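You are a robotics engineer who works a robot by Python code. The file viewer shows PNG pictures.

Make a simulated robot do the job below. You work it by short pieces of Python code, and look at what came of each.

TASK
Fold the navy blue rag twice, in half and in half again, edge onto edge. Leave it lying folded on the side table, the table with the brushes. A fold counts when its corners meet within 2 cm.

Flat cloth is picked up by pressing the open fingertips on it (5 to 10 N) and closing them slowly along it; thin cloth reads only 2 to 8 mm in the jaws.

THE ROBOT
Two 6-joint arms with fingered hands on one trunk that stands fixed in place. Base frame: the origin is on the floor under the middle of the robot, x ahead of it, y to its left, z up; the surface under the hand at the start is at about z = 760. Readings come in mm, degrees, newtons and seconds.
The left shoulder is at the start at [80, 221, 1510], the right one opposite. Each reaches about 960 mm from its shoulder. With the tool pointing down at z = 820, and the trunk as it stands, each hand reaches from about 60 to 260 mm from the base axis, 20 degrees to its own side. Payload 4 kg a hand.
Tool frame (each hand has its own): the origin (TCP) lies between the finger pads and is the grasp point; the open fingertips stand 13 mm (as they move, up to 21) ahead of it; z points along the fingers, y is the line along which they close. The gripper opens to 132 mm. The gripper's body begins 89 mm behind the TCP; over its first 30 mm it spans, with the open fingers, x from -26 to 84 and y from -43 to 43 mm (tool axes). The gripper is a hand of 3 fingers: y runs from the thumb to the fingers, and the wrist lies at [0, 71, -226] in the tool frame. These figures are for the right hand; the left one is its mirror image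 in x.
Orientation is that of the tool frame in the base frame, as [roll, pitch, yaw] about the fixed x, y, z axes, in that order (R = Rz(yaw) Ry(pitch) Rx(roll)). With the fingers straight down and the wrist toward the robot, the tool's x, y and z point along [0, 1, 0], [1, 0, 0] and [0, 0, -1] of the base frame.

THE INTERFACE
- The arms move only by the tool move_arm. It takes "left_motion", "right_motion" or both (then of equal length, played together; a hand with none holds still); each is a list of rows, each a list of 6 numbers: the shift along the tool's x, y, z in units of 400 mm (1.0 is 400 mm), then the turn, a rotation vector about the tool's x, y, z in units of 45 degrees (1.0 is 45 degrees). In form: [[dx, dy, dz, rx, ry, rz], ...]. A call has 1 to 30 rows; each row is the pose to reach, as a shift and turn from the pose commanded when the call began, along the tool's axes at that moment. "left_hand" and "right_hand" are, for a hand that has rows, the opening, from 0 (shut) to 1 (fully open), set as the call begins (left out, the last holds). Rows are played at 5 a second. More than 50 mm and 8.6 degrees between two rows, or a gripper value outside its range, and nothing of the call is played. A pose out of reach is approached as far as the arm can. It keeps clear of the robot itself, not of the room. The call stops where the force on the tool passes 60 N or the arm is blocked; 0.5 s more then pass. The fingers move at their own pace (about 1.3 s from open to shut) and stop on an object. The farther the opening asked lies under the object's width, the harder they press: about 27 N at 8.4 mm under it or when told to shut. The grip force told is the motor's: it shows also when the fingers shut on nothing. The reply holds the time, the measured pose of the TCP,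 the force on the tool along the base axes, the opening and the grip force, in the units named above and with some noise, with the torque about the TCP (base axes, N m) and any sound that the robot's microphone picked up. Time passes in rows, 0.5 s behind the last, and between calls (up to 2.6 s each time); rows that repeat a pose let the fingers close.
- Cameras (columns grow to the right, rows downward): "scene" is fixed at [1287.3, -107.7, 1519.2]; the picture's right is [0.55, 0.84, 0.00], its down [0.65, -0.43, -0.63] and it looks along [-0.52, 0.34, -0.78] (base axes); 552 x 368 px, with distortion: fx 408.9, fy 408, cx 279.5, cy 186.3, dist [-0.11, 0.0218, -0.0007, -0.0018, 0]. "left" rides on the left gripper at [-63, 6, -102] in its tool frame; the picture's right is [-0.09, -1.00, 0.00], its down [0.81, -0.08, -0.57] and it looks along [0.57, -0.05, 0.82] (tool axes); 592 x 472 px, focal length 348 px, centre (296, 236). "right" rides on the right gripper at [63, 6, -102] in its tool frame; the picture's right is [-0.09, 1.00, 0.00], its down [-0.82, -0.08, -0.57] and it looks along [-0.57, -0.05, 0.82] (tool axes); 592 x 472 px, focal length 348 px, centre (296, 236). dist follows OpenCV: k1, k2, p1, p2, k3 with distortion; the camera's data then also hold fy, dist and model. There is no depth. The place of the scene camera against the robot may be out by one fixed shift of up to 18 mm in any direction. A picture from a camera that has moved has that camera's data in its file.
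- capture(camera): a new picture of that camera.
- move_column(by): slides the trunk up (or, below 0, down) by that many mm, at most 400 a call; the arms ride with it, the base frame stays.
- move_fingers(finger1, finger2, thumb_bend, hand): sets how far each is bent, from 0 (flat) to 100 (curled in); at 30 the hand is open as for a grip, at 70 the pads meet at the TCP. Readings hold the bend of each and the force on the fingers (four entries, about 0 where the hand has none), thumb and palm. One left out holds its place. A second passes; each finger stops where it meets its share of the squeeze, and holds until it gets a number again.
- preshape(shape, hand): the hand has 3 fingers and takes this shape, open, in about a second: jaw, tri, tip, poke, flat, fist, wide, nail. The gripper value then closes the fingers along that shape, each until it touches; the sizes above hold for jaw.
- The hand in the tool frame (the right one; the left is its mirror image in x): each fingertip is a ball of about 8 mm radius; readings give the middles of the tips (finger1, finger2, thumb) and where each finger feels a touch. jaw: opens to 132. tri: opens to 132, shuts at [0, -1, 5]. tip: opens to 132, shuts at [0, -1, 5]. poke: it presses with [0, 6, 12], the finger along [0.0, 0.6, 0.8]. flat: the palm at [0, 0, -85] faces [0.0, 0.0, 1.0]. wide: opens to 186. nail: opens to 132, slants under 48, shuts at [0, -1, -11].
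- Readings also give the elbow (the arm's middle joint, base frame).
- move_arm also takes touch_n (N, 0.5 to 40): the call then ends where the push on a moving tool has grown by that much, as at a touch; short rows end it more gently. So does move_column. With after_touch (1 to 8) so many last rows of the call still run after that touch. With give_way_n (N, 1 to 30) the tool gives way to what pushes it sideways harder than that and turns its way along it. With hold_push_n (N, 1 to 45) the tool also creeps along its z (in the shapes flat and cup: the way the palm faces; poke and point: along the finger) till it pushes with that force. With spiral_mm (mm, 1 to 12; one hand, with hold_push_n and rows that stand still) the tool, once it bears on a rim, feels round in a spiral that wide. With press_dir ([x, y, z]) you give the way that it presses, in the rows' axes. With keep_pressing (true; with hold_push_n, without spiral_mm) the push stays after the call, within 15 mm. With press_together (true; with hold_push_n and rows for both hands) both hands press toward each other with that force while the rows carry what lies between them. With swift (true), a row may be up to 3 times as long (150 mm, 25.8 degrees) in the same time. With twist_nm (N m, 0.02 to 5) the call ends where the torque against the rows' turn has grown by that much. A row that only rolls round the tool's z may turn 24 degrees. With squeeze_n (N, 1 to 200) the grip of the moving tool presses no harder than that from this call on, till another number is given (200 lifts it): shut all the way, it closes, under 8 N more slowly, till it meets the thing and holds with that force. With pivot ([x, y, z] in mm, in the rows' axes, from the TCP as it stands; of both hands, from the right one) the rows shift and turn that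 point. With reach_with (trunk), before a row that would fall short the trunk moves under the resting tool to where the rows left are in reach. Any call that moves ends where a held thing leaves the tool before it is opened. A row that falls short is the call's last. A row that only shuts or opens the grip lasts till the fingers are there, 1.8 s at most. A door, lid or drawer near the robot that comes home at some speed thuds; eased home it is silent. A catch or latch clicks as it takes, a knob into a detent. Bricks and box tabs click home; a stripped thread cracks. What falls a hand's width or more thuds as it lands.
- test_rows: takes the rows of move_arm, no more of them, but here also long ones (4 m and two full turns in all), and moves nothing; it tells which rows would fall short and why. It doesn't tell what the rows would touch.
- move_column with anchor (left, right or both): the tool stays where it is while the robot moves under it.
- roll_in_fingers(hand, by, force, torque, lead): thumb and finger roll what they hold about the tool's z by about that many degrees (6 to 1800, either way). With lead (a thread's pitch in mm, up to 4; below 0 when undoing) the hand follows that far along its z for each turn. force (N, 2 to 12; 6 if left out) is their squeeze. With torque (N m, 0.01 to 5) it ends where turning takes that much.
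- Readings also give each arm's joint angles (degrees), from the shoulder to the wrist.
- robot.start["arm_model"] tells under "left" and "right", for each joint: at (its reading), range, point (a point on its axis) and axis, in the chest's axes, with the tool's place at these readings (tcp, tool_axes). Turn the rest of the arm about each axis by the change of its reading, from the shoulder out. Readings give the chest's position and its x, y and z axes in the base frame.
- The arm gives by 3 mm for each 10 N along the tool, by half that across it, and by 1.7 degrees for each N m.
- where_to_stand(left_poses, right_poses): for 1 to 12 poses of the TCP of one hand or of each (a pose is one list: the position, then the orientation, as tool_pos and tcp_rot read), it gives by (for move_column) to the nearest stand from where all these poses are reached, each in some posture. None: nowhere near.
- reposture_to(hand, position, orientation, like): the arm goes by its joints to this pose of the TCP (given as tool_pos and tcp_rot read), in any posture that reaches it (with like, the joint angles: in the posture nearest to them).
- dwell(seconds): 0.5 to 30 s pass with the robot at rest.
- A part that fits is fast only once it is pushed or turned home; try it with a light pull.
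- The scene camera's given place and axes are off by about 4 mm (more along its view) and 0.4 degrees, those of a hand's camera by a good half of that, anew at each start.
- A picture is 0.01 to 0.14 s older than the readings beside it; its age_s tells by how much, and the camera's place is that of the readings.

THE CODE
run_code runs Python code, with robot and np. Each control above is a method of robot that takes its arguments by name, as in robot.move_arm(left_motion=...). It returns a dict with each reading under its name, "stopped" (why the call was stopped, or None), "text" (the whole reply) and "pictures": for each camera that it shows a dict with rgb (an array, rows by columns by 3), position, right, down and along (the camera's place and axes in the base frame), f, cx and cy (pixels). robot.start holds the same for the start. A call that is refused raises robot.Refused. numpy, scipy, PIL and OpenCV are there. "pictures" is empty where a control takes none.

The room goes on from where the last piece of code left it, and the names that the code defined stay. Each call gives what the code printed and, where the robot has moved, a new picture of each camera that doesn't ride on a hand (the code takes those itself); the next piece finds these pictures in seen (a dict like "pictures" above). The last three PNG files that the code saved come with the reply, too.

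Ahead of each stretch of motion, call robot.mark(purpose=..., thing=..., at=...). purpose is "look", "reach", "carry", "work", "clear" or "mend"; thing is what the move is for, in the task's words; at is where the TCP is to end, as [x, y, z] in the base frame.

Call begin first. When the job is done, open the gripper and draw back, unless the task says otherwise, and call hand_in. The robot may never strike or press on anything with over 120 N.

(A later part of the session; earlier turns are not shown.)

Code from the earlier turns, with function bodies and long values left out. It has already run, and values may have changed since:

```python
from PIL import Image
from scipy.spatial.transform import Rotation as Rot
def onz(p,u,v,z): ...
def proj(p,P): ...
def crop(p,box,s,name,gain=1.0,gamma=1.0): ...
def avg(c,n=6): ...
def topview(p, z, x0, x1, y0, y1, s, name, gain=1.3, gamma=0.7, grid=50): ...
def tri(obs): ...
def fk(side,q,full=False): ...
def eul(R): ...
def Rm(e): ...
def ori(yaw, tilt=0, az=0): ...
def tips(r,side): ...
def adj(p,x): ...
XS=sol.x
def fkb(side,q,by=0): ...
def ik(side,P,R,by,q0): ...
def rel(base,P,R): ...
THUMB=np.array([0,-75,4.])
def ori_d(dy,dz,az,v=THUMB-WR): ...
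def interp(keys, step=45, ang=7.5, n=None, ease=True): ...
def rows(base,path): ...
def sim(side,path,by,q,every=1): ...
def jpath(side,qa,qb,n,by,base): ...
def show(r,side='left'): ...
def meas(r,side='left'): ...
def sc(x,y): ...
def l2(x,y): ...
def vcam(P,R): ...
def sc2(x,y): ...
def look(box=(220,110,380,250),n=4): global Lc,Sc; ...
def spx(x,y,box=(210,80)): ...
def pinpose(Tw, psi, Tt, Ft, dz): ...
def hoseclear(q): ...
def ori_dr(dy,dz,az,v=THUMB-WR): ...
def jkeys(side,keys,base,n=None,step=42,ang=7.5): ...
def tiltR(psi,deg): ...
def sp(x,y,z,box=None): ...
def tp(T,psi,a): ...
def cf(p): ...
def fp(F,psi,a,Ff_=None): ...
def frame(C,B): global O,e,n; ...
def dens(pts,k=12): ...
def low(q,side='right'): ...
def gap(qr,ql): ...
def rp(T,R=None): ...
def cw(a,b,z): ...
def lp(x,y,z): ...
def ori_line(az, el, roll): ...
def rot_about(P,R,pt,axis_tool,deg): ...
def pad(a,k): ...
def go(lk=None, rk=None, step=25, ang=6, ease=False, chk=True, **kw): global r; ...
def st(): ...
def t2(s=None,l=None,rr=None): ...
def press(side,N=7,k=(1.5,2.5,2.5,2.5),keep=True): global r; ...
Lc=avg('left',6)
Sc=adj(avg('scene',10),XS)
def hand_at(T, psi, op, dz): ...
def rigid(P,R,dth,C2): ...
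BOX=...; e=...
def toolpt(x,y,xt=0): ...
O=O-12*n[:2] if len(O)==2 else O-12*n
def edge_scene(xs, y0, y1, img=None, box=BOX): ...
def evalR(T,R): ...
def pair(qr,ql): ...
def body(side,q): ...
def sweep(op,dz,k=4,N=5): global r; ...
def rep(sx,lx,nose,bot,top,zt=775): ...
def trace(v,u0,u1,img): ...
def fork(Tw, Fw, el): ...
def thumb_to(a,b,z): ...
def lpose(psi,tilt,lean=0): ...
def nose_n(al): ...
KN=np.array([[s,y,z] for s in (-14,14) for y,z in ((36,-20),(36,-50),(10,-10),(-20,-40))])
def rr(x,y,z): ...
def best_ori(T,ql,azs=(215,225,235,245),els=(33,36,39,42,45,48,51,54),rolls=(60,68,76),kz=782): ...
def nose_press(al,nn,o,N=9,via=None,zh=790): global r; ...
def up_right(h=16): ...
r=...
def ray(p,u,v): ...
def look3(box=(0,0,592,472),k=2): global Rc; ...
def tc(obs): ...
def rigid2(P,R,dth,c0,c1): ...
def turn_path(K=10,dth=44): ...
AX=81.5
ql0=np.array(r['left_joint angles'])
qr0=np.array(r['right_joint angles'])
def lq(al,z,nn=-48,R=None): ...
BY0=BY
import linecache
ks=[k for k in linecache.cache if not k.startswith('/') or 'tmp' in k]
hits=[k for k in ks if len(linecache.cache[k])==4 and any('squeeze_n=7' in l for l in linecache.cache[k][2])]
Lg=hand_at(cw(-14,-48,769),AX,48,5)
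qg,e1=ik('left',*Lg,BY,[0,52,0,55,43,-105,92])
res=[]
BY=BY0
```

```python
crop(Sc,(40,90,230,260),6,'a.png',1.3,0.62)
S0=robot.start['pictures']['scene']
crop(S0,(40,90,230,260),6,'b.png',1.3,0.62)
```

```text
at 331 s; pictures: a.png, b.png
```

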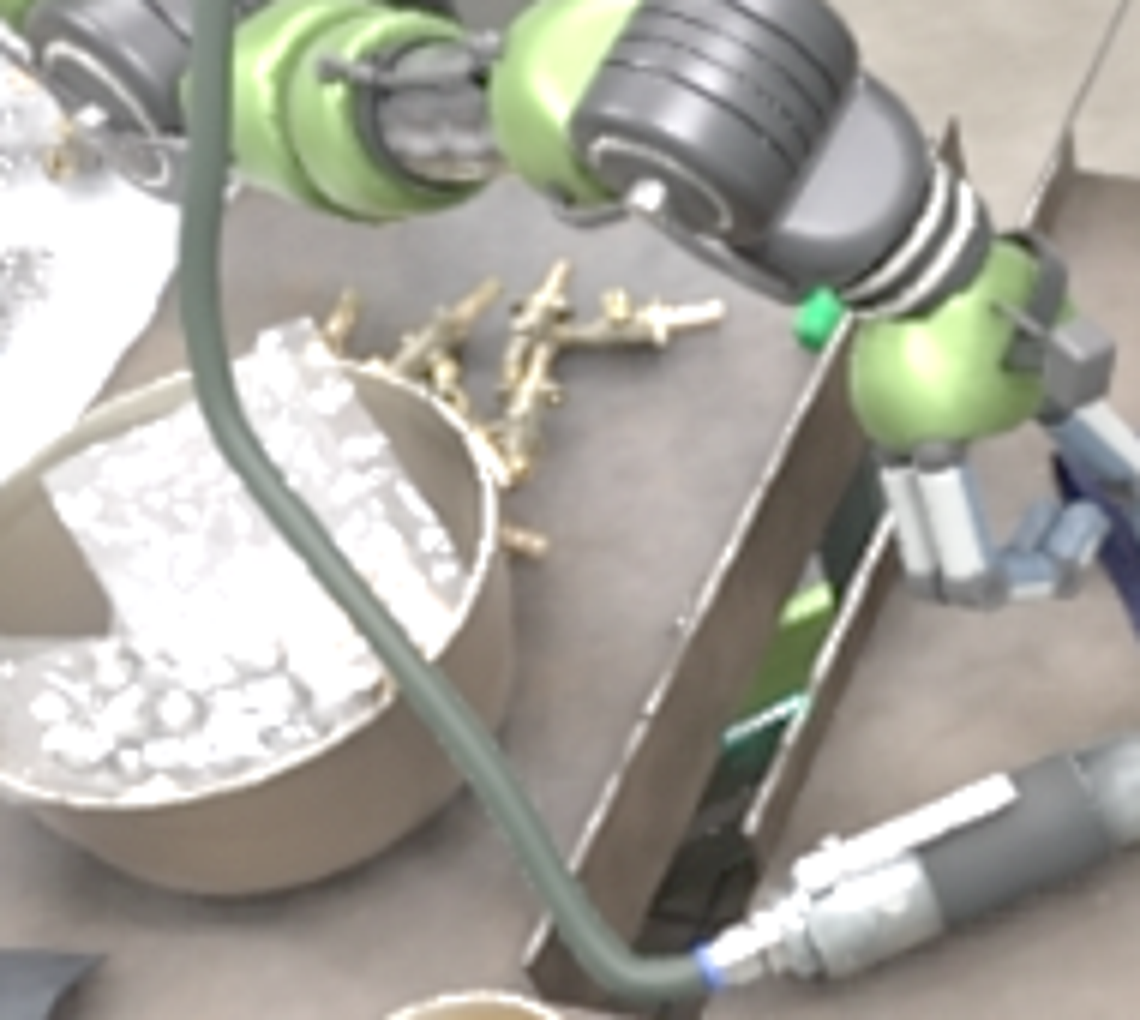

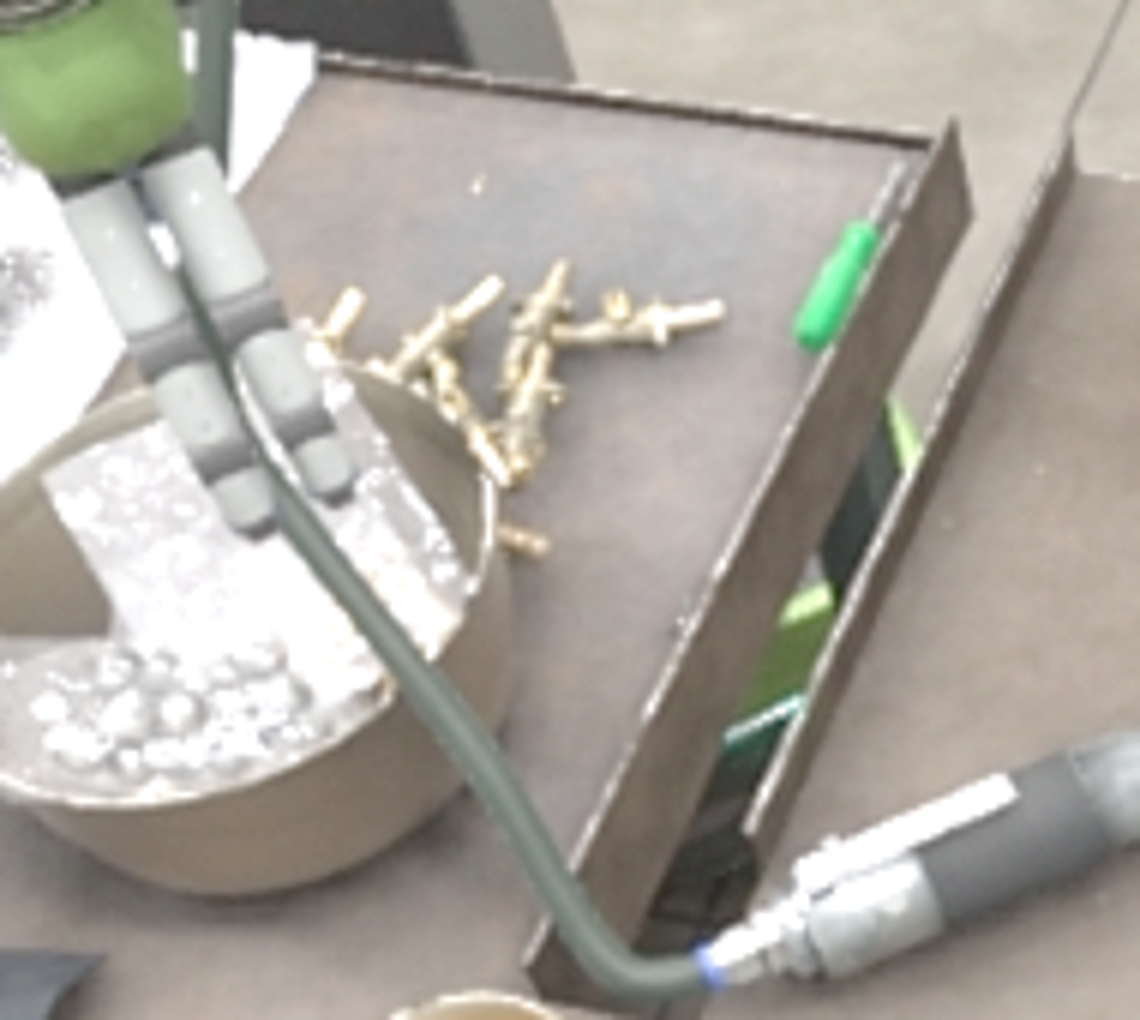

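```python
def rimclear(q):
    c,rad=body('right',q); m=(c[:,0]+c[:,1]<745+rad*0.8)&(c[:,0]>330); return round((c[m,2]-rad[m]).min()) if m.any() else 999
def leanR(R,deg,az=0): 
    ax=np.array([np.sin(np.radians(az)),-np.cos(np.radians(az)),0]); return Rot.from_rotvec(ax*np.radians(deg)).as_matrix()@R
for BY in (-280,-260,-240):
    LH=32; qg,e1=ik('left',*Lg,BY,[0,52,0,55,43,-105,92]); res=[]
    for az in (190,197,204,211,218):
        for el in (22,25,28,31):
            for roll in (90,105):
                R_=ori_line(az,el,roll); P_,_=rp(cw(130,-86,772),R_); q,e2=ik('right',P_,R_,BY,qr0)
                if e2<1 and low(q)>=816 and rimclear(q)>=808:
                    kn=P_+KN@R_.T
                    res.append((gap(q,qg),az,el,roll,low(q),rimclear(q),round(kn[:,2].min()),round(max(cf(k)[1] for k in kn)),pair(q,qg)[1::2]))
    res.sort(reverse=True); print('BY',BY,qg.round())
    for x in res[:5]: print('  ',x)
    LH=9
    print('  landing',[(d,lq(182,778,R=leanR(ori(AX),d,10))[0][3].round(),round(lq(182,778,R=leanR(ori(AX),d,10))[1],1)) for d in (2,4,6,8,10)])
BY=BY0; LH=15
```

```text
BY -280 [ -2.  48.   0.  49.  35. -99.  88.]
   (16, 204, 25, 90, 853, 813, 784, -90, ('fa7', 'fa2'))
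   (11, 197, 25, 105, 860, 812, 793, -96, ('fa7', 'fa2'))
   (11, 197, 25, 90, 860, 813, 784, -100, ('fa7', 'fa2'))
   (9, 204, 25, 105, 853, 812, 793, -88, ('fing', 'fing2'))
   (7, 211, 25, 90, 849, 813, 784, -81, ('fing', 'fing2'))
  landing [(2, np.float64(12.0), np.float64(0.1)), (4, np.float64(29.0), np.float64(0.0)), (6, np.float64(36.0), np.float64(0.0)), (8, np.float64(41.0), np.float64(0.0)), (10, np.float64(45.0), np.float64(0.0))]
BY -260 [ -2.  48.   0.  46.  35. -96.  86.]
   (25, 197, 25, 90, 876, 813, 784, -100, ('fa7', 'fa2'))
   (19, 197, 25, 105, 876, 812, 793, -96, ('fing', 'fing2'))
   (17, 204, 25, 90, 869, 813, 784, -90, ('fing', 'fing2'))
   (16, 190, 25, 105, 888, 812, 793, -105, ('fa5', 'up5'))
   (16, 190, 25, 90, 888, 813, 784, -109, ('fa5', 'up5'))
  landing [(2, np.float64(12.0), np.float64(5.3)), (4, np.float64(18.0), np.float64(0.0)), (6, np.float64(30.0), np.float64(0.0)), (8, np.float64(36.0), np.float64(0.0)), (10, np.float64(41.0), np.float64(0.0))]
BY -240 [ -2.  48.   0.  41.  34. -93.  84.]
   (29, 190, 25, 105, 907, 812, 793, -105, ('fing', 'fing2'))
   (29, 190, 25, 90, 907, 813, 784, -109, ('fa5', 'up5'))
   (27, 197, 25, 90, 893, 813, 784, -100, ('fing', 'fing2'))
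   (24, 197, 28, 90, 899, 822, 787, -98, ('fing', 'fing2'))
   (21, 190, 28, 105, 912, 821, 797, -102, ('fa5', 'up5'))
  landing [(2, np.float64(12.0), np.float64(10.9)), (4, np.float64(12.0), np.float64(4.9)), (6, np.float64(19.0), np.float64(0.0)), (8, np.float64(30.0), np.float64(0.0)), (10, np.float64(36.0), np.float64(0.0))]
at 331 s; pictures: none, as the robot has not moved
```

```python
from scipy.optimize import minimize
from PIL import ImageDraw
def rodsim(path,ell=40,mu=0.5,Lf=182,N=14,kclamp=1.0,pitch=None,sub=4):
    ds=Lf/N; EI=ell**3
    th=np.zeros(N); th[0]=-0.7
    def pos(th,p): return p[0]+np.cumsum(ds*np.cos(th)),p[1]+np.cumsum(ds*np.sin(th))
    m=np.full(N,ds); m[-1]=ds/2; kc=300.
    pts=np.array(path,float); s=np.r_[0,np.cumsum(np.linalg.norm(np.diff(pts[:,:2],axis=0),axis=1))]
    from scipy.interpolate import PchipInterpolator
    P=PchipInterpolator(s,pts)(np.linspace(0,s[-1],int(s[-1]/sub)))
    xp,zp=pos(th,P[0]); Nn=np.zeros(N); out=[]
    for p in P:
        t0=-np.pi/2-np.radians(p[2] if len(p)>2 else 0)
        for it in range(3):
            def f(th):
                x,z=pos(th,p); d=np.diff(th); pen=np.minimum(z,0); dx=x-xp; sa=np.sqrt(dx*dx+0.01)
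                E=0.5*EI/ds*(d@d+kclamp*(th[0]-t0)**2)+m@z+0.5*kc*pen@pen+mu*Nn@sa
                gx=mu*Nn*dx/sa; gz=m+kc*pen
                Gx=np.cumsum(gx[::-1])[::-1]; Gz=np.cumsum(gz[::-1])[::-1]
                g=-ds*np.sin(th)*Gx+ds*np.cos(th)*Gz
                g[:-1]-=EI/ds*d; g[1:]+=EI/ds*d; g[0]+=EI/ds*kclamp*(th[0]-t0)
                return E,g
            th=minimize(f,th,jac=True,method='BFGS',options=dict(gtol=1e-1,maxiter=200)).x
            x,z=pos(th,p); Nn=0.5*Nn+0.5*(-kc*np.minimum(z,0))
        xp=x; out.append((p,x,z))
    return out
def drawsim(outs,name):
    W=380;H=200; im=Image.new('RGB',(W*3,H*((len(outs)+2)//3)),'white'); d=ImageDraw.Draw(im)
    for k,(lab,o) in enumerate(outs):
        ox=(k%3)*W+20; oy=(k//3)*H+H-15; d.text((ox,oy-H+20),lab+' end %.0f'%o[-1][1][-1],fill='black'); d.line([(ox,oy),(ox+340,oy)],fill='gray'); d.line([(ox+224,oy-5),(ox+224,oy+10)],fill='red')
        for j in list(range(0,len(o),8))+[len(o)-1]:
            p,x,z=o[j]; d.line([(ox+a,oy-b) for a,b in zip(np.r_[p[0],x],np.r_[p[1],z])],fill='blue' if j<len(o)-1 else 'red')
    im.save(name)
paths={'low':[(43,10),(55,50),(90,90),(135,100),(170,70),(185,14)],
       'mid':[(43,10),(55,60),(95,115),(145,125),(180,85),(185,14)],
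       'high':[(43,10),(55,65),(105,135),(165,150),(200,110),(195,60),(185,14)]}
outs=[]
for ell in (28,40,55):
    for nme,pth in paths.items():
        outs.append(('l=%d %s'%(ell,nme),rodsim(pth,ell,0.45)))
drawsim(outs,'a.png')
```

```text
at 331 s; pictures: a.png
```

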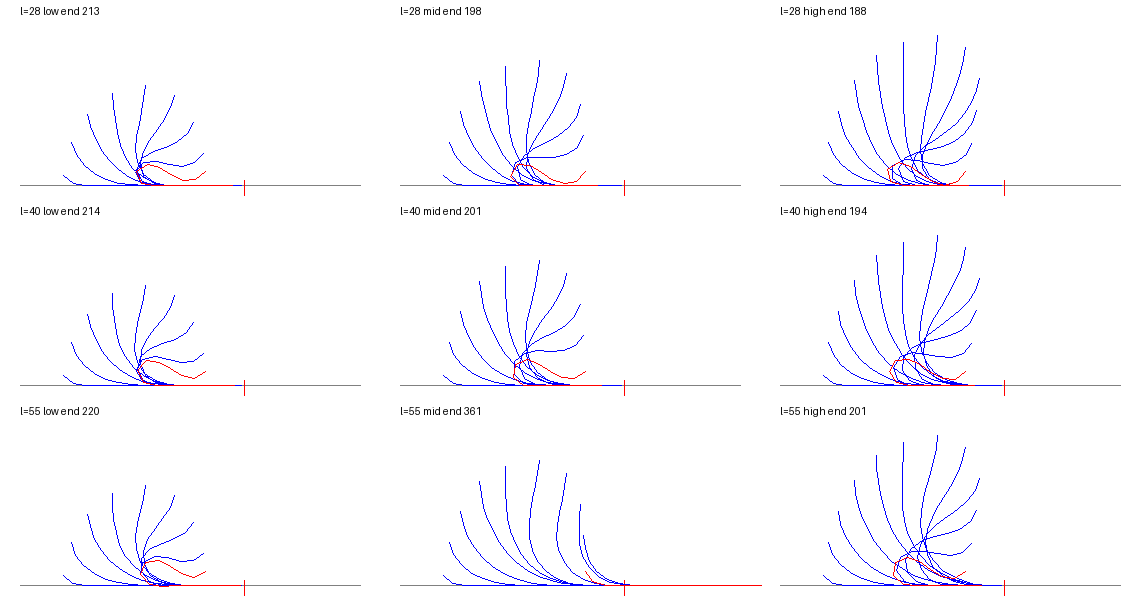

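```python
for BY in (-400,-360,-320,-280): print(BY,hoseclear(qr0))
BY=-280; LH=32
Lg=hand_at(cw(-14,-50,769),AX,48,5); qg,e1=ik('left',*Lg,BY,[0,52,0,55,43,-105,92])
res=[]
for al in (100,125,150):
  for nn in (-125,-140):
    for z in (785,):
      for az in (200,208,216,224,232):
        for el in (22,25,28,31):
          R_=ori_line(az,el,92); P_,_=rp(cw(al,nn,z),R_); q,e2=ik('right',P_,R_,BY,qr0)
          kn=P_+KN@R_.T; kmax=round(max(cf(k)[1] for k in kn))
          if e2<1 and low(q)>=816 and rimclear(q)>=810 and kmax<-120:
              res.append((gap(q,qg),al,nn,z,az,el,low(q),rimclear(q),kmax))
res.sort(reverse=True)
for x in res[:10]: print(x)
LH=9
for al,z in [(100,870),(150,870),(182,778)]:
    q,e1=lq(al,z,-50,leanR(ori(AX),4 if z<800 else 0,10)); res=[]
    for az in (190,197,204,211):
        for el in (24,27,30,33):
            R_=ori_line(az,el,92); P_,_=rp(cw(166,-85,772),R_); q2,e2=ik('right',P_,R_,BY,qr0); kn=P_+KN@R_.T
            if e2<1 and low(q2)>=816 and rimclear(q2)>=810: res.append((gap(q2,q),az,el,rimclear(q2),round(max(cf(k)[1] for k in kn)),pair(q2,q)[1::2]))
    res.sort(reverse=True); print((al,z),res[:5])
BY=BY0; LH=15
```

```text
-400 (48, 11)
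-360 (33, 11)
-320 (18, 11)
-280 (3, 11)
(19, 100, -140, 785, 216, 31, 826, 810, -124)
(12, 150, -125, 785, 208, 22, 845, 816, -125)
(5, 150, -125, 785, 200, 22, 852, 816, -136)
(1, 125, -140, 785, 216, 31, 835, 810, -124)
(-1, 150, -125, 785, 208, 25, 848, 826, -123)
(-7, 150, -125, 785, 200, 25, 858, 826, -134)
(-7, 150, -140, 785, 200, 25, 853, 826, -149)
(-13, 150, -125, 785, 208, 28, 852, 835, -122)
(-15, 150, -140, 785, 216, 31, 846, 810, -124)
(-18, 125, -140, 785, 208, 31, 839, 810, -135)
(100, 870) [(41, 204, 27, 819, -88, ('fing', 'fing')), (40, 197, 27, 840, -97, ('fa6', 'up5')), (37, 204, 30, 828, -86, ('fing', 'fing')), (34, 211, 27, 819, -78, ('fing', 'fing')), (34, 190, 24, 828, -108, ('fa5', 'up5'))]
(150, 870) [(69, 204, 27, 819, -88, ('fing', 'thumb')), (69, 197, 27, 840, -97, ('fa6', 'up5')), (64, 211, 27, 819, -78, ('cam', 'thumb2')), (64, 204, 30, 828, -86, ('cam', 'thumb2')), (63, 190, 24, 828, -108, ('fa6', 'up5'))]
(182, 778) [(12, 211, 33, 838, -75, ('thumb', 'fing')), (12, 211, 30, 828, -76, ('thumb', 'fing')), (12, 211, 27, 819, -78, ('thumb', 'fing')), (12, 204, 33, 865, -84, ('thumb', 'fing')), (12, 204, 30, 828, -86, ('thumb', 'fing'))]
at 331 s; pictures: none, as the robot has not moved
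```

```python
def s6(x,y,z): return onz(S0,40+(x+.5)/6-.5,90+(y+.5)/6-.5,z).round()
print('side rim',s6(1070,175,760),s6(1070,135,785),s6(750,828,785),'main rim',s6(953,120,795),s6(530,965,795))
RIM=np.r_[np.linspace(s6(1070,135,785),s6(750,828,785),30),np.linspace(s6(953,120,795),s6(530,965,795),30)]
def rimclear(q):
    c,rad=body('right',q); return round((np.linalg.norm(c[:,None]-RIM[None],axis=2).min(1)-rad).min())
BY=-280; LH=32; res=[]
for al in (80,100,125,150):
  for nn in (-120,-135):
      for az in (200,208,216):
        for el in (22,25,28,31):
          R_=ori_line(az,el,92); P_,_=rp(cw(al,nn,786),R_); q,e2=ik('right',P_,R_,BY,qr0)
          kn=P_+KN@R_.T; kmax=round(max(cf(k)[1] for k in kn))
          if e2<1 and low(q)>=816 and rimclear(q)>=20 and kmax<-120:
              res.append((gap(q,qg),al,nn,az,el,low(q),rimclear(q),kmax))
res.sort(reverse=True)
for x in res[:8]: print(x)
LH=15
for T,o in [((70,-40,795),(225,52,70)),((80,-45,795),(225,50,76)),((90,-50,800),(222,50,80)),((80,-35,795),(222,48,80))]:
    R_=ori_line(*o); P_,_=rp(cw(*T),R_); BY=-400; q,e2=ik('right',P_,R_,BY,qr0); a=(round(e2,1),low(q),gap(q,ql0)); BY=-280; print(T,o,a,hoseclear(q))
BY=BY0
```

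```text
side rim [482. 216. 760.] [485. 218. 785.] [754. -53. 785.] main rim [457. 174. 795.] [ 771. -141.  795.]
(28, 80, -135, 216, 28, 818, 20, -121)
(24, 125, -135, 216, 25, 830, 21, -122)
(23, 150, -135, 216, 22, 837, 25, -124)
(23, 100, -135, 216, 28, 824, 21, -121)
(22, 80, -135, 208, 28, 821, 20, -132)
(13, 125, -135, 216, 28, 833, 28, -121)
(12, 80, -135, 208, 31, 824, 27, -130)
(11, 150, -135, 216, 25, 840, 32, -122)
(70, -40, 795) (225, 52, 70) (np.float64(0.0), 819, 71) (38, 11)
(80, -45, 795) (225, 50, 76) (np.float64(0.0), 813, 60) (47, 11)
(90, -50, 800) (222, 50, 80) (np.float64(0.0), 815, 50) (62, 11)
(80, -35, 795) (222, 48, 80) (np.float64(0.0), 810, 62) (50, 11)
at 331 s; pictures: none, as the robot has not moved
```

```python
Pl,Rl=meas(r,'left'); Pr,Rr=meas(r,'right')
lk=[(Pl+[0,0,16],Rl),(cw(166,-44,812),ori(160))]
rk=[(Pr+[0,0,16],Rr),rp(cw(72,-44,810),ori_line(225,51,72))]
robot.mark(purpose="clear",thing="navy blue rag",at=[float(v) for v in lk[-1][0]])
if go(lk,rk,step=16,ang=6,ease=True):
    ql=np.array(r['left_joint angles']); qr=np.array(r['right_joint angles'])
    for BY in (-360,-310,-265):
        ql,e1=ik('left',*meas(r,'left'),BY,ql); qr,e2=ik('right',*meas(r,'right'),BY,qr); print(BY,round(e1,1),round(e2,1),gap(qr,ql),hoseclear(qr),low(qr))
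    BY=BY0
look3()
```

```text
rows 7 err 0.0 gap 67.0 hose 44.0 low 819.0
t 333.0 None L [[179.8, -59.6, 804.6], [156.8, -64.4, 805.1], [162.1, -31.1, 806.0]] [-0.1, -0.1, -0.8] R thumb [72.1, -43.4, 808.2] [-0.5, -0.1, 0.2]
-360 0.0 0.0 68 (79, 11) 846
-310 0.0 0.0 68 (75, 11) 884
-265 0.0 0.0 68 (70, 11) 922
at 333 s; pictures: scene, b.png, c.png, a.png
```

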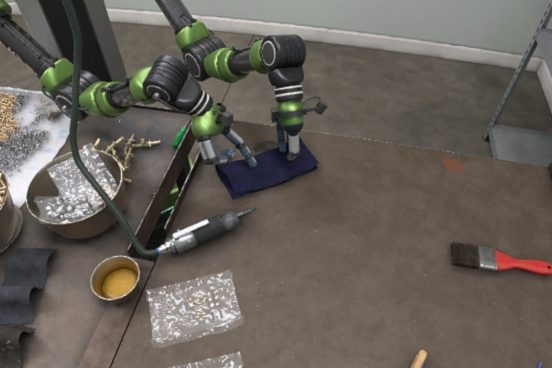

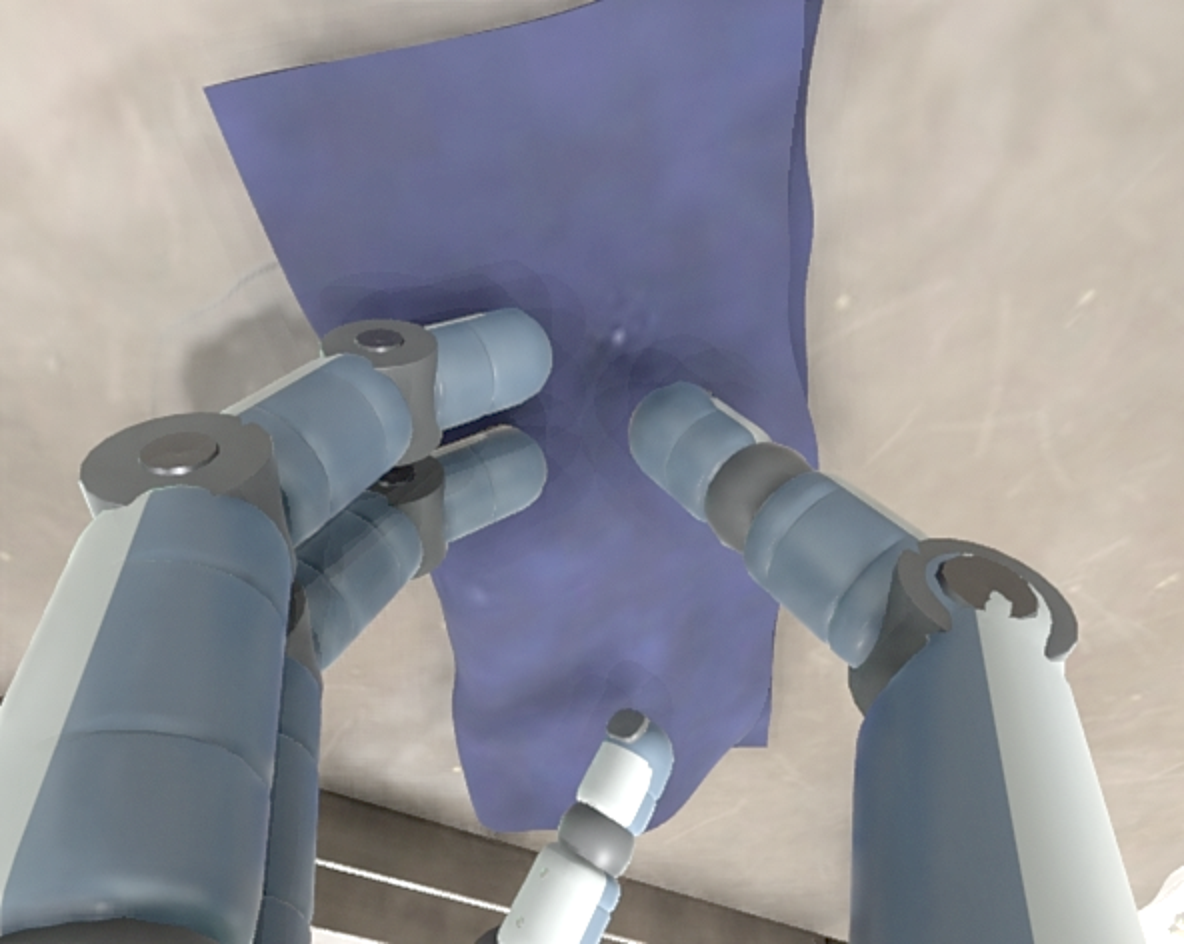

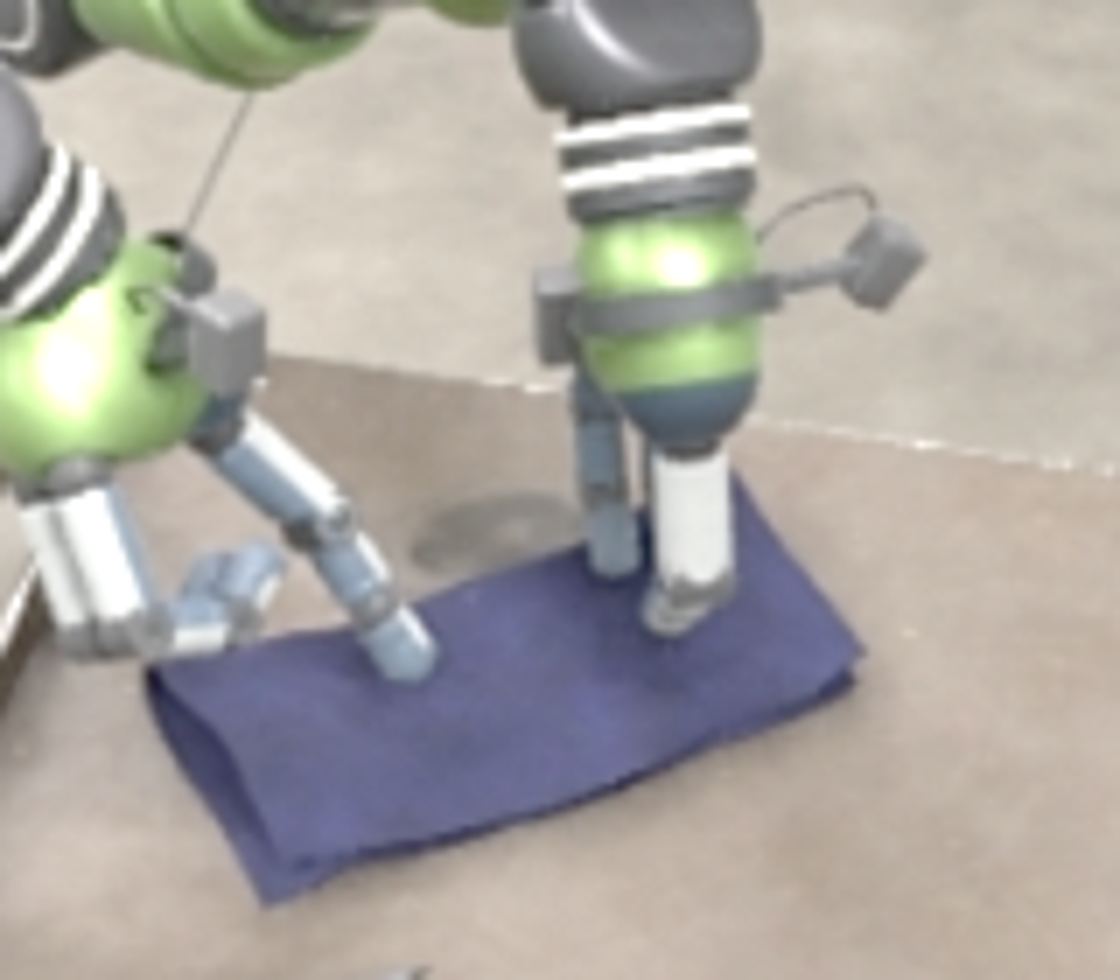

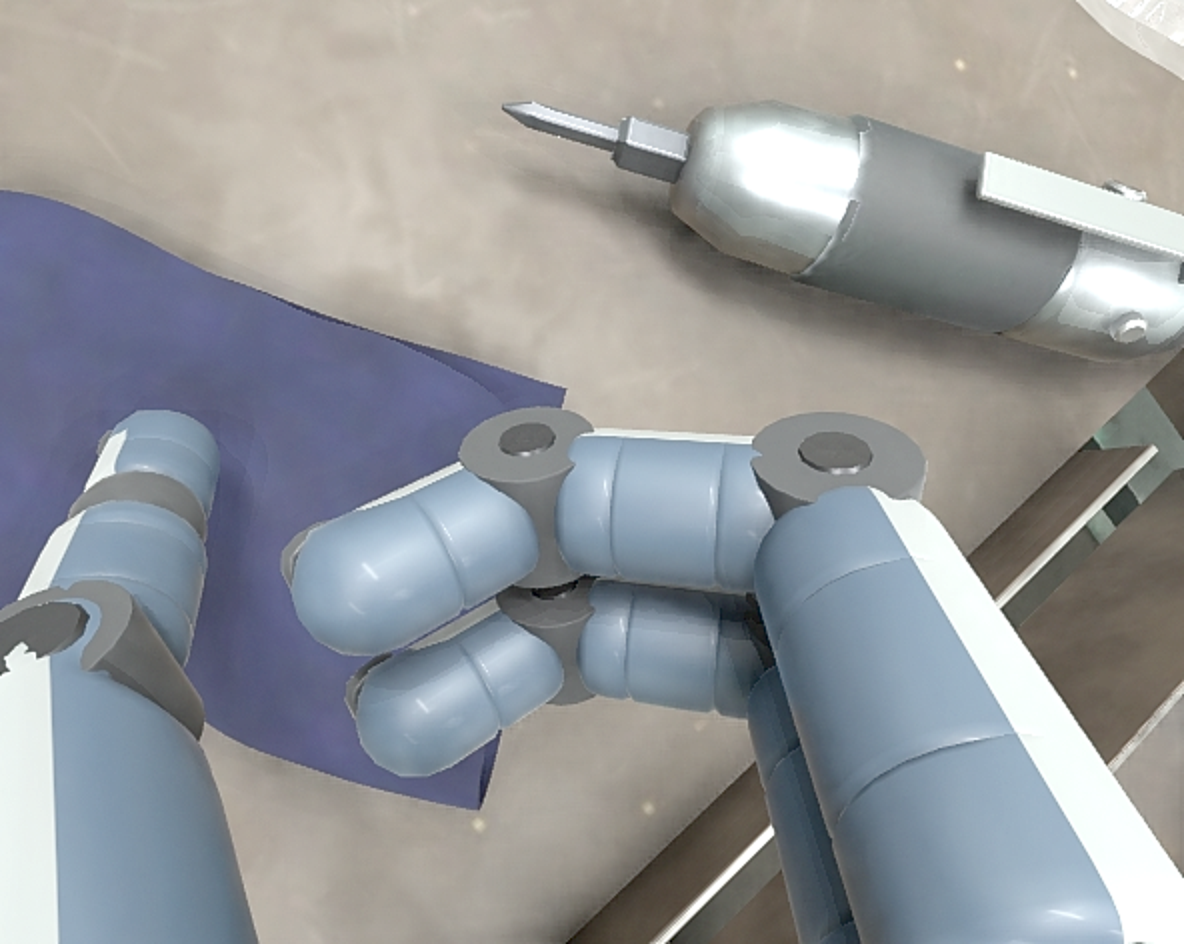

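```python
Sc=adj(avg('scene',12),XS); crop(Sc,(208,155,258,203),22,'a.png',2.4,0.75)
def on_along(p,u,v,a):
    o,d=ray(p,u,v); t=(a-(o-O)@e)/(d@e); return cf(o+t*d)
for x,y,a in [(147,680,-3),(157,668,-3),(190,690,0),(222,735,3),(245,790,6),(268,840,8),(292,862,10),(165,745,-2),(210,812,0),(265,908,1)]:
    print((x,y),on_along(Sc,*spx(x,y,BOX[:2]),a),on_along(Sc,*spx(x,y,BOX[:2]),a+4))
print('NR',t2(s=(149,670),l=(482,826),rr=(480,809)),'C',t2(s=(266,908),l=(766,746),rr=(566,389)),'NL',t2(s=(738,470),l=(205,88)))
print('left view top edge',[on_along(Lc,*l2(x,y),a).tolist() for x,y,a in [(482,826,-3),(540,831,0),(655,826,4),(700,785,7),(730,748,9)]])
print('hem right cam',[rr(x,y,z).tolist() for x,y,z in [(480,809,778),(400,790,775),(280,762,772),(210,725,770)]])
```

```text
(147, 680) [  -3.  -100.2  774.9] [   1.  -119.3  753.6]
(157, 668) [ -3.  -80.8 800.7] [  1.  -99.3 780.1]
(190, 690) [  0.  -50.3 819.3] [  4.  -67.6 799.7]
(222, 735) [  3.  -28.4 818.6] [  7.  -44.7 799.3]
(245, 790) [  6.  -20.5 797.9] [ 10.  -36.3 778.5]
(268, 840) [  8.   -7.5 785.5] [ 12.  -22.8 766. ]
(292, 862) [ 10.   11.1 794.3] [ 14.   -3.5 775.3]
(165, 745) [ -2.  -93.7 746.5] [   2.  -112.4  724.5]
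(210, 812) [  0.  -49.2 757.5] [  4.  -66.5 736.2]
(265, 908) [  1.    3.5 765.8] [  5.  -12.2 744.8]
NR ([-1.7, -101.3, 783.2], 3.3) C ([2.4, 0.1, 763.2], 1.4) NL ([223.0, -98.3, 788.8], 2.0)
left view top edge [[-3.0, -102.5, 784.8], [0.0, -81.6, 789.2], [4.0, -43.1, 791.6], [7.0, -27.1, 780.2], [9.0, -15.4, 768.6]]
hem right cam [[-1.5, -104.6, 778.0], [17.5, -105.0, 775.0], [45.6, -105.2, 772.0], [63.2, -100.9, 770.0]]
at 333 s; pictures: a.png
```

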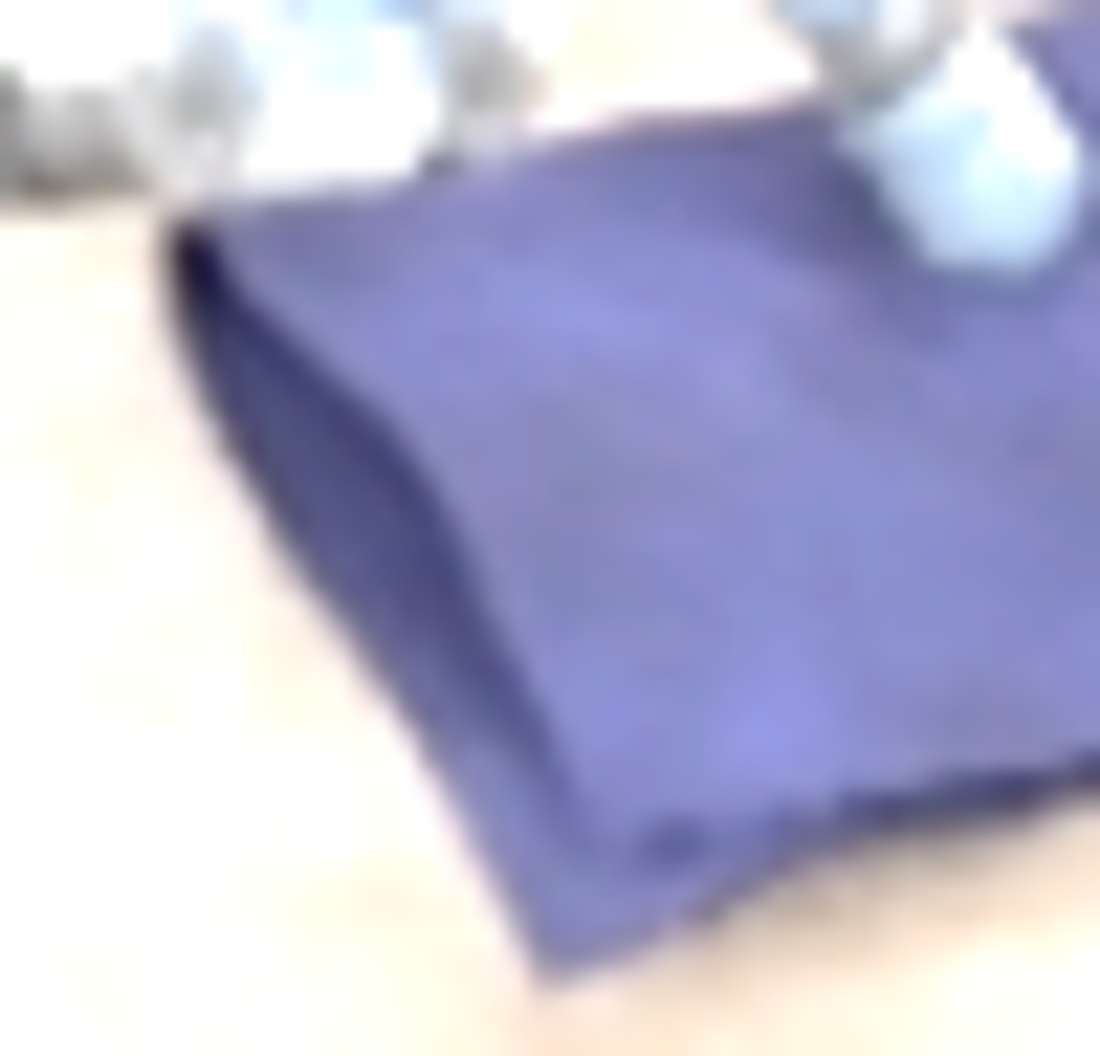

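```python
robot.mark(purpose="reach",thing="navy blue rag",at=[float(v) for v in Lg[0]])
r=robot.move_column(by=135,anchor='both'); st(); print(r['chest position'],r['text'][:200])
BY=-400+(r['chest position'][2]-1110.3); print(BY)
for s_ in ('left','right'):
    P_,R_,_=fkb(s_,np.array(r[s_+'_joint angles']),BY); print(s_,(P_-meas(r,s_)[0]).round(1))
def check(lk,rk,step=25,ang=6,ease=True):
    bl=meas(r,'left'); br=meas(r,'right')
    k=max([len(interp([b]+ks,step=step,ang=ang,ease=ease)) for b,ks in ((bl,lk),(br,rk)) if ks])
    pl=interp([bl]+lk,step=step,ang=ang,n=k,ease=ease) if lk else [bl]*k
    pr=interp([br]+rk,step=step,ang=ang,n=k,ease=ease) if rk else [br]*k
    ql=np.array(r['left_joint angles']); qr=np.array(r['right_joint angles'])
    for a,b in zip(pl,pr):
        ql,e1=ik('left',*a,BY,ql); qr,e2=ik('right',*b,BY,qr)
        print(cf(a[0]).round().tolist(),cf(b[0]+b[1]@THUMB).round().tolist(),round(e1,1),round(e2,1),pair(qr,ql)[:2],'low',low(qr),'rim',rimclear(qr),'hose',hoseclear(qr)[0],'kn',round((b[0]+KN@b[1].T)[:,2].min()))
    return rows(bl,pl),rows(br,pr)
LH=32
Lh=hand_at(cw(-15,-50,797),AX,48,5)
lk=[(cw(155,-45,822),ori(137)),(cw(105,-47,828),ori(110)),(cw(45,-50,818),ori(88)),Lh]
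rk=[rp(cw(85,-85,808),ori_line(222,41,82)),rp(cw(100,-125,797),ori_line(217,31,90)),rp(cw(108,-134,789),ori_line(215,28,92)),rp(cw(110,-135,787),ori_line(215,27,92))]
a,b=check(lk,rk,22,7)
print(robot.test_rows(left_motion=a,right_motion=b)['text'])
```

```text
t 335.4 None L [[179.1, -59.3, 803.0], [156.1, -64.0, 803.5], [161.4, -30.7, 804.4]] [0.3, -0.4, -0.6] R thumb [73.9, -43.4, 808.0] [0.0, 0.4, -0.2]
[3.2, 2.4, 1242.1] t: 335.4
left_tool_pos: [740.8, 295.8, 808.2]
left_tcp_rot: [179.9, -0.4, -109.7]
left_contact_force: [0.3, -0.4, -0.6]
left_moment: [-0.01, -0.02, 0.0]
left_grip_width: 13.7
left_finger_force: 0.0
le
-268.20000000000005
left [-2.8  0.1  2.9]
right [-4.5 -0.8  2.7]
[165.0, -47.0, 810.0] [74.0, -46.0, 808.0] 0.0 0.0 (69, 'thumb') low 916 rim 94 hose 74 kn 832
[164.0, -46.0, 813.0] [75.0, -52.0, 808.0] 0.0 0.0 (66, 'thumb') low 907 rim 91 hose 80 kn 832
[161.0, -46.0, 817.0] [78.0, -60.0, 808.0] 0.0 0.0 (63, 'thumb') low 897 rim 88 hose 88 kn 831
[158.0, -45.0, 820.0] [80.0, -69.0, 808.0] 0.0 0.0 (60, 'thumb') low 887 rim 84 hose 97 kn 830
[153.0, -45.0, 823.0] [83.0, -77.0, 808.0] 0.0 0.0 (58, 'thumb') low 879 rim 81 hose 104 kn 829
[145.0, -45.0, 825.0] [85.0, -85.0, 808.0] 0.0 0.0 (53, 'thumb') low 871 rim 77 hose 112 kn 828
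[133.0, -46.0, 826.0] [87.0, -92.0, 807.0] 0.0 0.0 (45, 'thumb') low 865 rim 71 hose 122 kn 827
[119.0, -46.0, 828.0] [90.0, -99.0, 806.0] 0.0 0.0 (37, 'thumb') low 859 rim 66 hose 132 kn 826
[105.0, -47.0, 828.0] [92.0, -107.0, 804.0] 0.0 0.0 (32, 'thumb') low 854 rim 59 hose 143 kn 823
[89.0, -48.0, 827.0] [95.0, -114.0, 802.0] 0.0 0.0 (32, 'thumb') low 849 rim 52 hose 155 kn 820
[72.0, -49.0, 824.0] [98.0, -120.0, 799.0] 0.0 0.0 (35, 'thumb') low 845 rim 45 hose 166 kn 817
[54.0, -50.0, 820.0] [101.0, -126.0, 796.0] 0.0 0.0 (44, 'thumb') low 842 rim 39 hose 178 kn 814
[36.0, -50.0, 815.0] [105.0, -132.0, 792.0] 0.0 0.0 (43, 'fa7') low 840 rim 31 hose 191 kn 809
[23.0, -50.0, 808.0] [108.0, -134.0, 789.0] 0.0 0.0 (34, 'fa7') low 839 rim 26 hose 200 kn 805
[17.0, -50.0, 804.0] [110.0, -135.0, 787.0] 0.0 0.0 (33, 'fa7') low 838 rim 22 hose 203 kn 803
every row is in reach
left fingertips at the last pose, as now bent (base frame): [[732.0, 165.0, 801.0], [708.0, 168.0, 801.0], [716.0, 136.0, 799.0]]
right fingertips at the last pose, as now bent (base frame): [[610.0, 206.0, 831.0], [601.0, 199.0, 809.0], [645.0, 255.0, 788.0]]
at 335 s; pictures: scene
```

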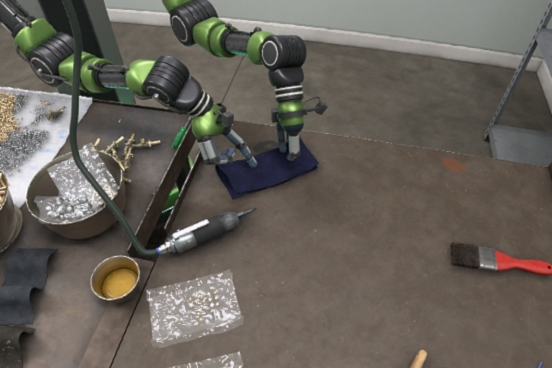

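```python
robot.mark(purpose="reach",thing="navy blue rag",at=[float(v) for v in Lh[0]])
go(lk,rk,step=22,ang=7,ease=True,left_hand=49/132)
look3(); print(r['left_grip_width'])
```

```text
rows 15 err 0.0 gap 32.0 hose 74.0 low 838.0
t 339.8 None L [[48.7, -35.1, 801.1], [49.5, -59.6, 801.5], [-15.5, -47.9, 796.8]] [-0.1, -1.5, 0.0] R thumb [109.7, -136.7, 788.9] [0.2, 0.7, 0.3]
48.2
at 340 s; pictures: scene, b.png, c.png, a.png
```

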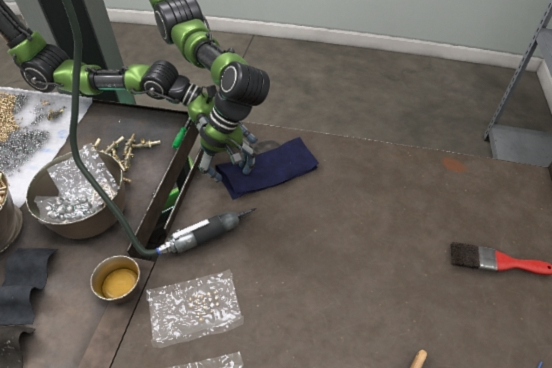

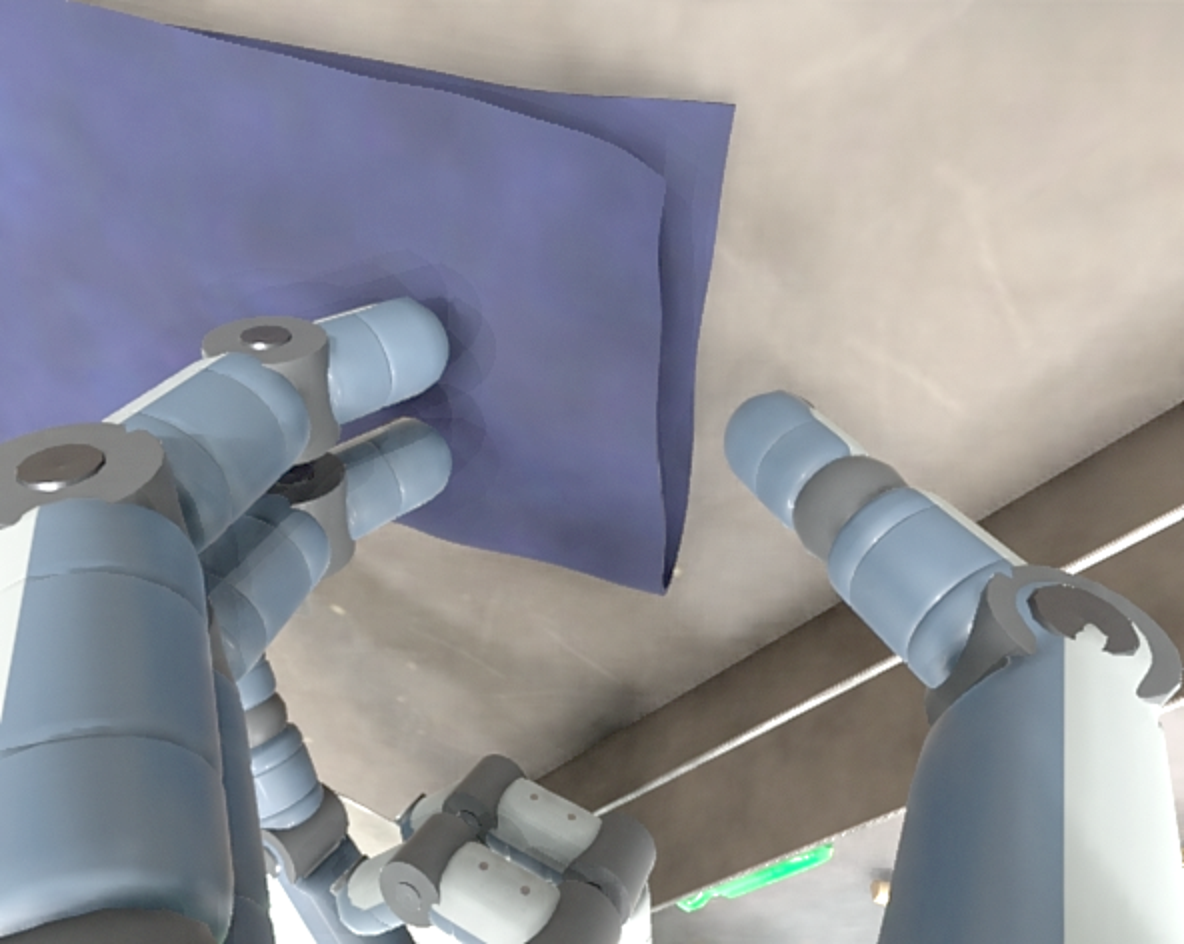

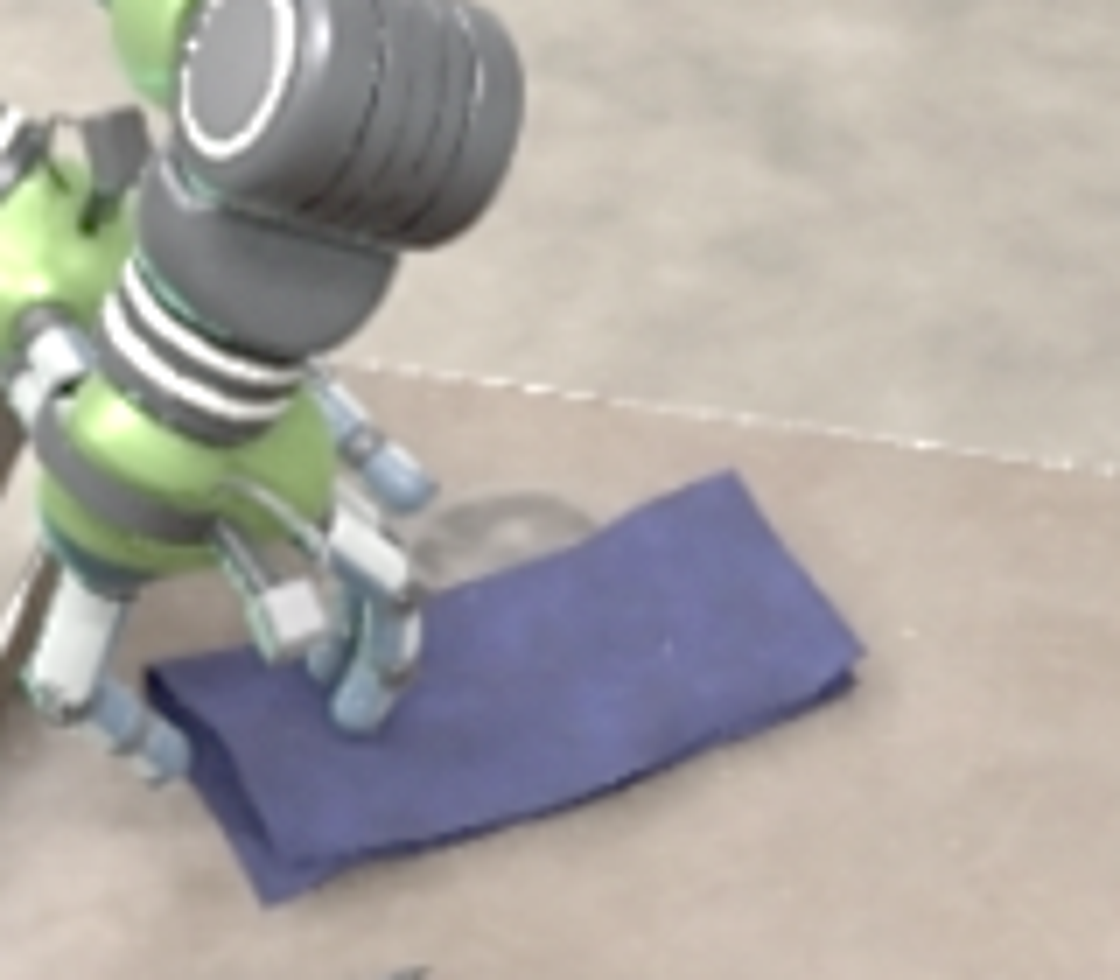

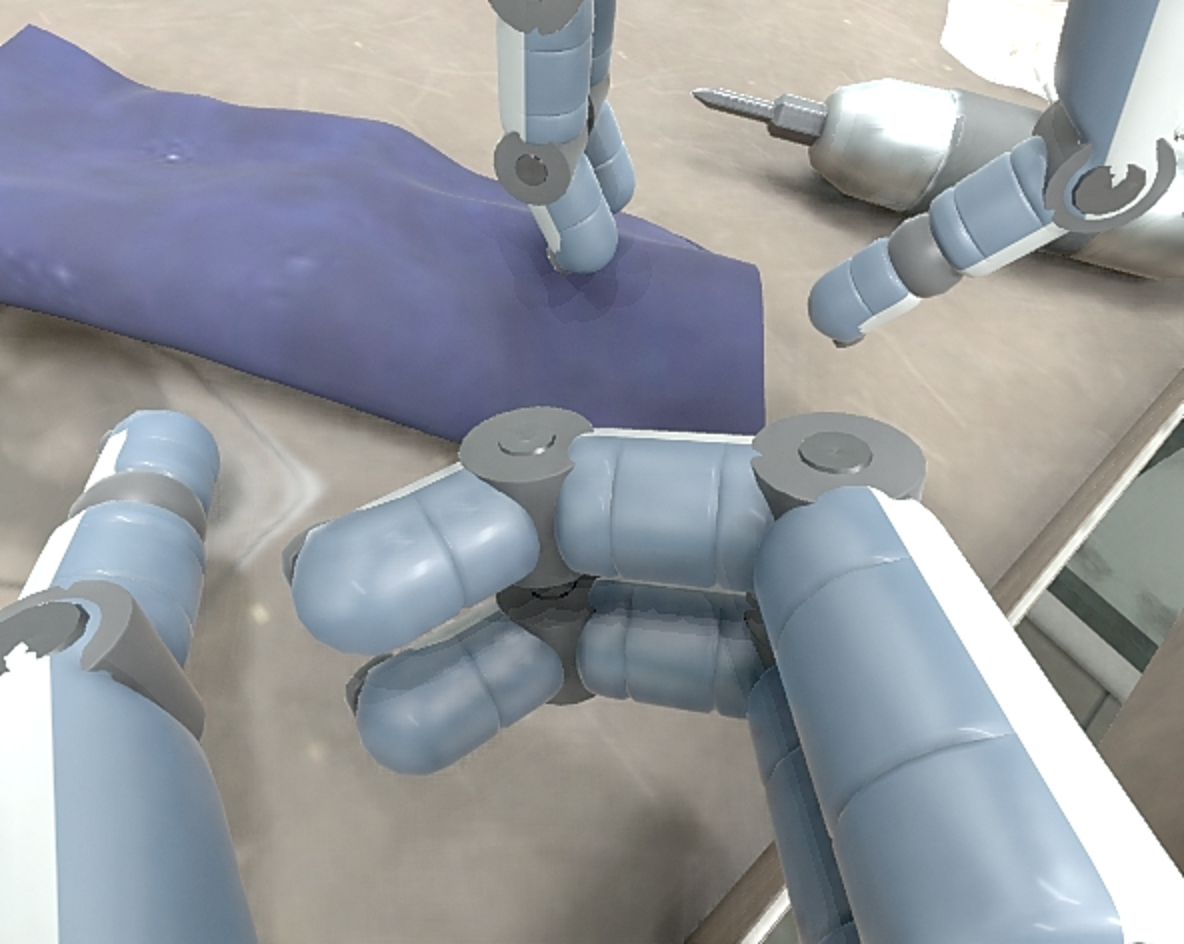

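```python
print('C',t2(s=(266,908),l=(735,104)),lp(735,104,764),'D',lp(665,178,767),lp(665,178,772),'NR',t2(s=(149,670),l=(665,594)))
print('bottom edge',[lp(x,y,z).tolist() for x,y,z in [(718,230,764),(698,340,764),(693,430,765),(686,520,770)]])
print('top edge',[lp(x,y,z).tolist() for x,y,z in [(659,250,782),(662,330,791),(657,410,791),(663,500,788)]])
print('dome apex',t2(l=(662,330),rr=(755,265)))
print('A',t2(s=(863,652),rr=(29,25)),'speck',t2(s=(668,648),rr=(173,157)))
print(r['left_fingertips'])
```

```text
C ([0.9, 1.1, 763.0], 1.1) [-0.00e+00  7.00e-01  7.64e+02] D [ 10.6 -12.4 767. ] [ 10.7 -11.4 772. ] NR ([-2.7, -95.4, 787.8], 2.1)
bottom edge [[-1.3, -21.4, 764.0], [-1.5, -44.9, 764.0], [-4.2, -66.9, 765.0], [-6.3, -89.7, 770.0]]
top edge [[10.2, -21.2, 782.0], [7.9, -32.2, 791.0], [6.4, -48.2, 791.0], [1.9, -71.2, 788.0]]
dome apex ([8.7, -33.0, 789.1], 0.9)
A ([230.9, -8.7, 777.2], 2.4) speck ([170.6, -41.1, 773.3], 1.7)
[[-12.5, 31.3, 5.2], [12.0, 32.1, 5.0], [0.2, -33.0, 3.5]]
at 340 s; pictures: none, as the robot has not moved
```

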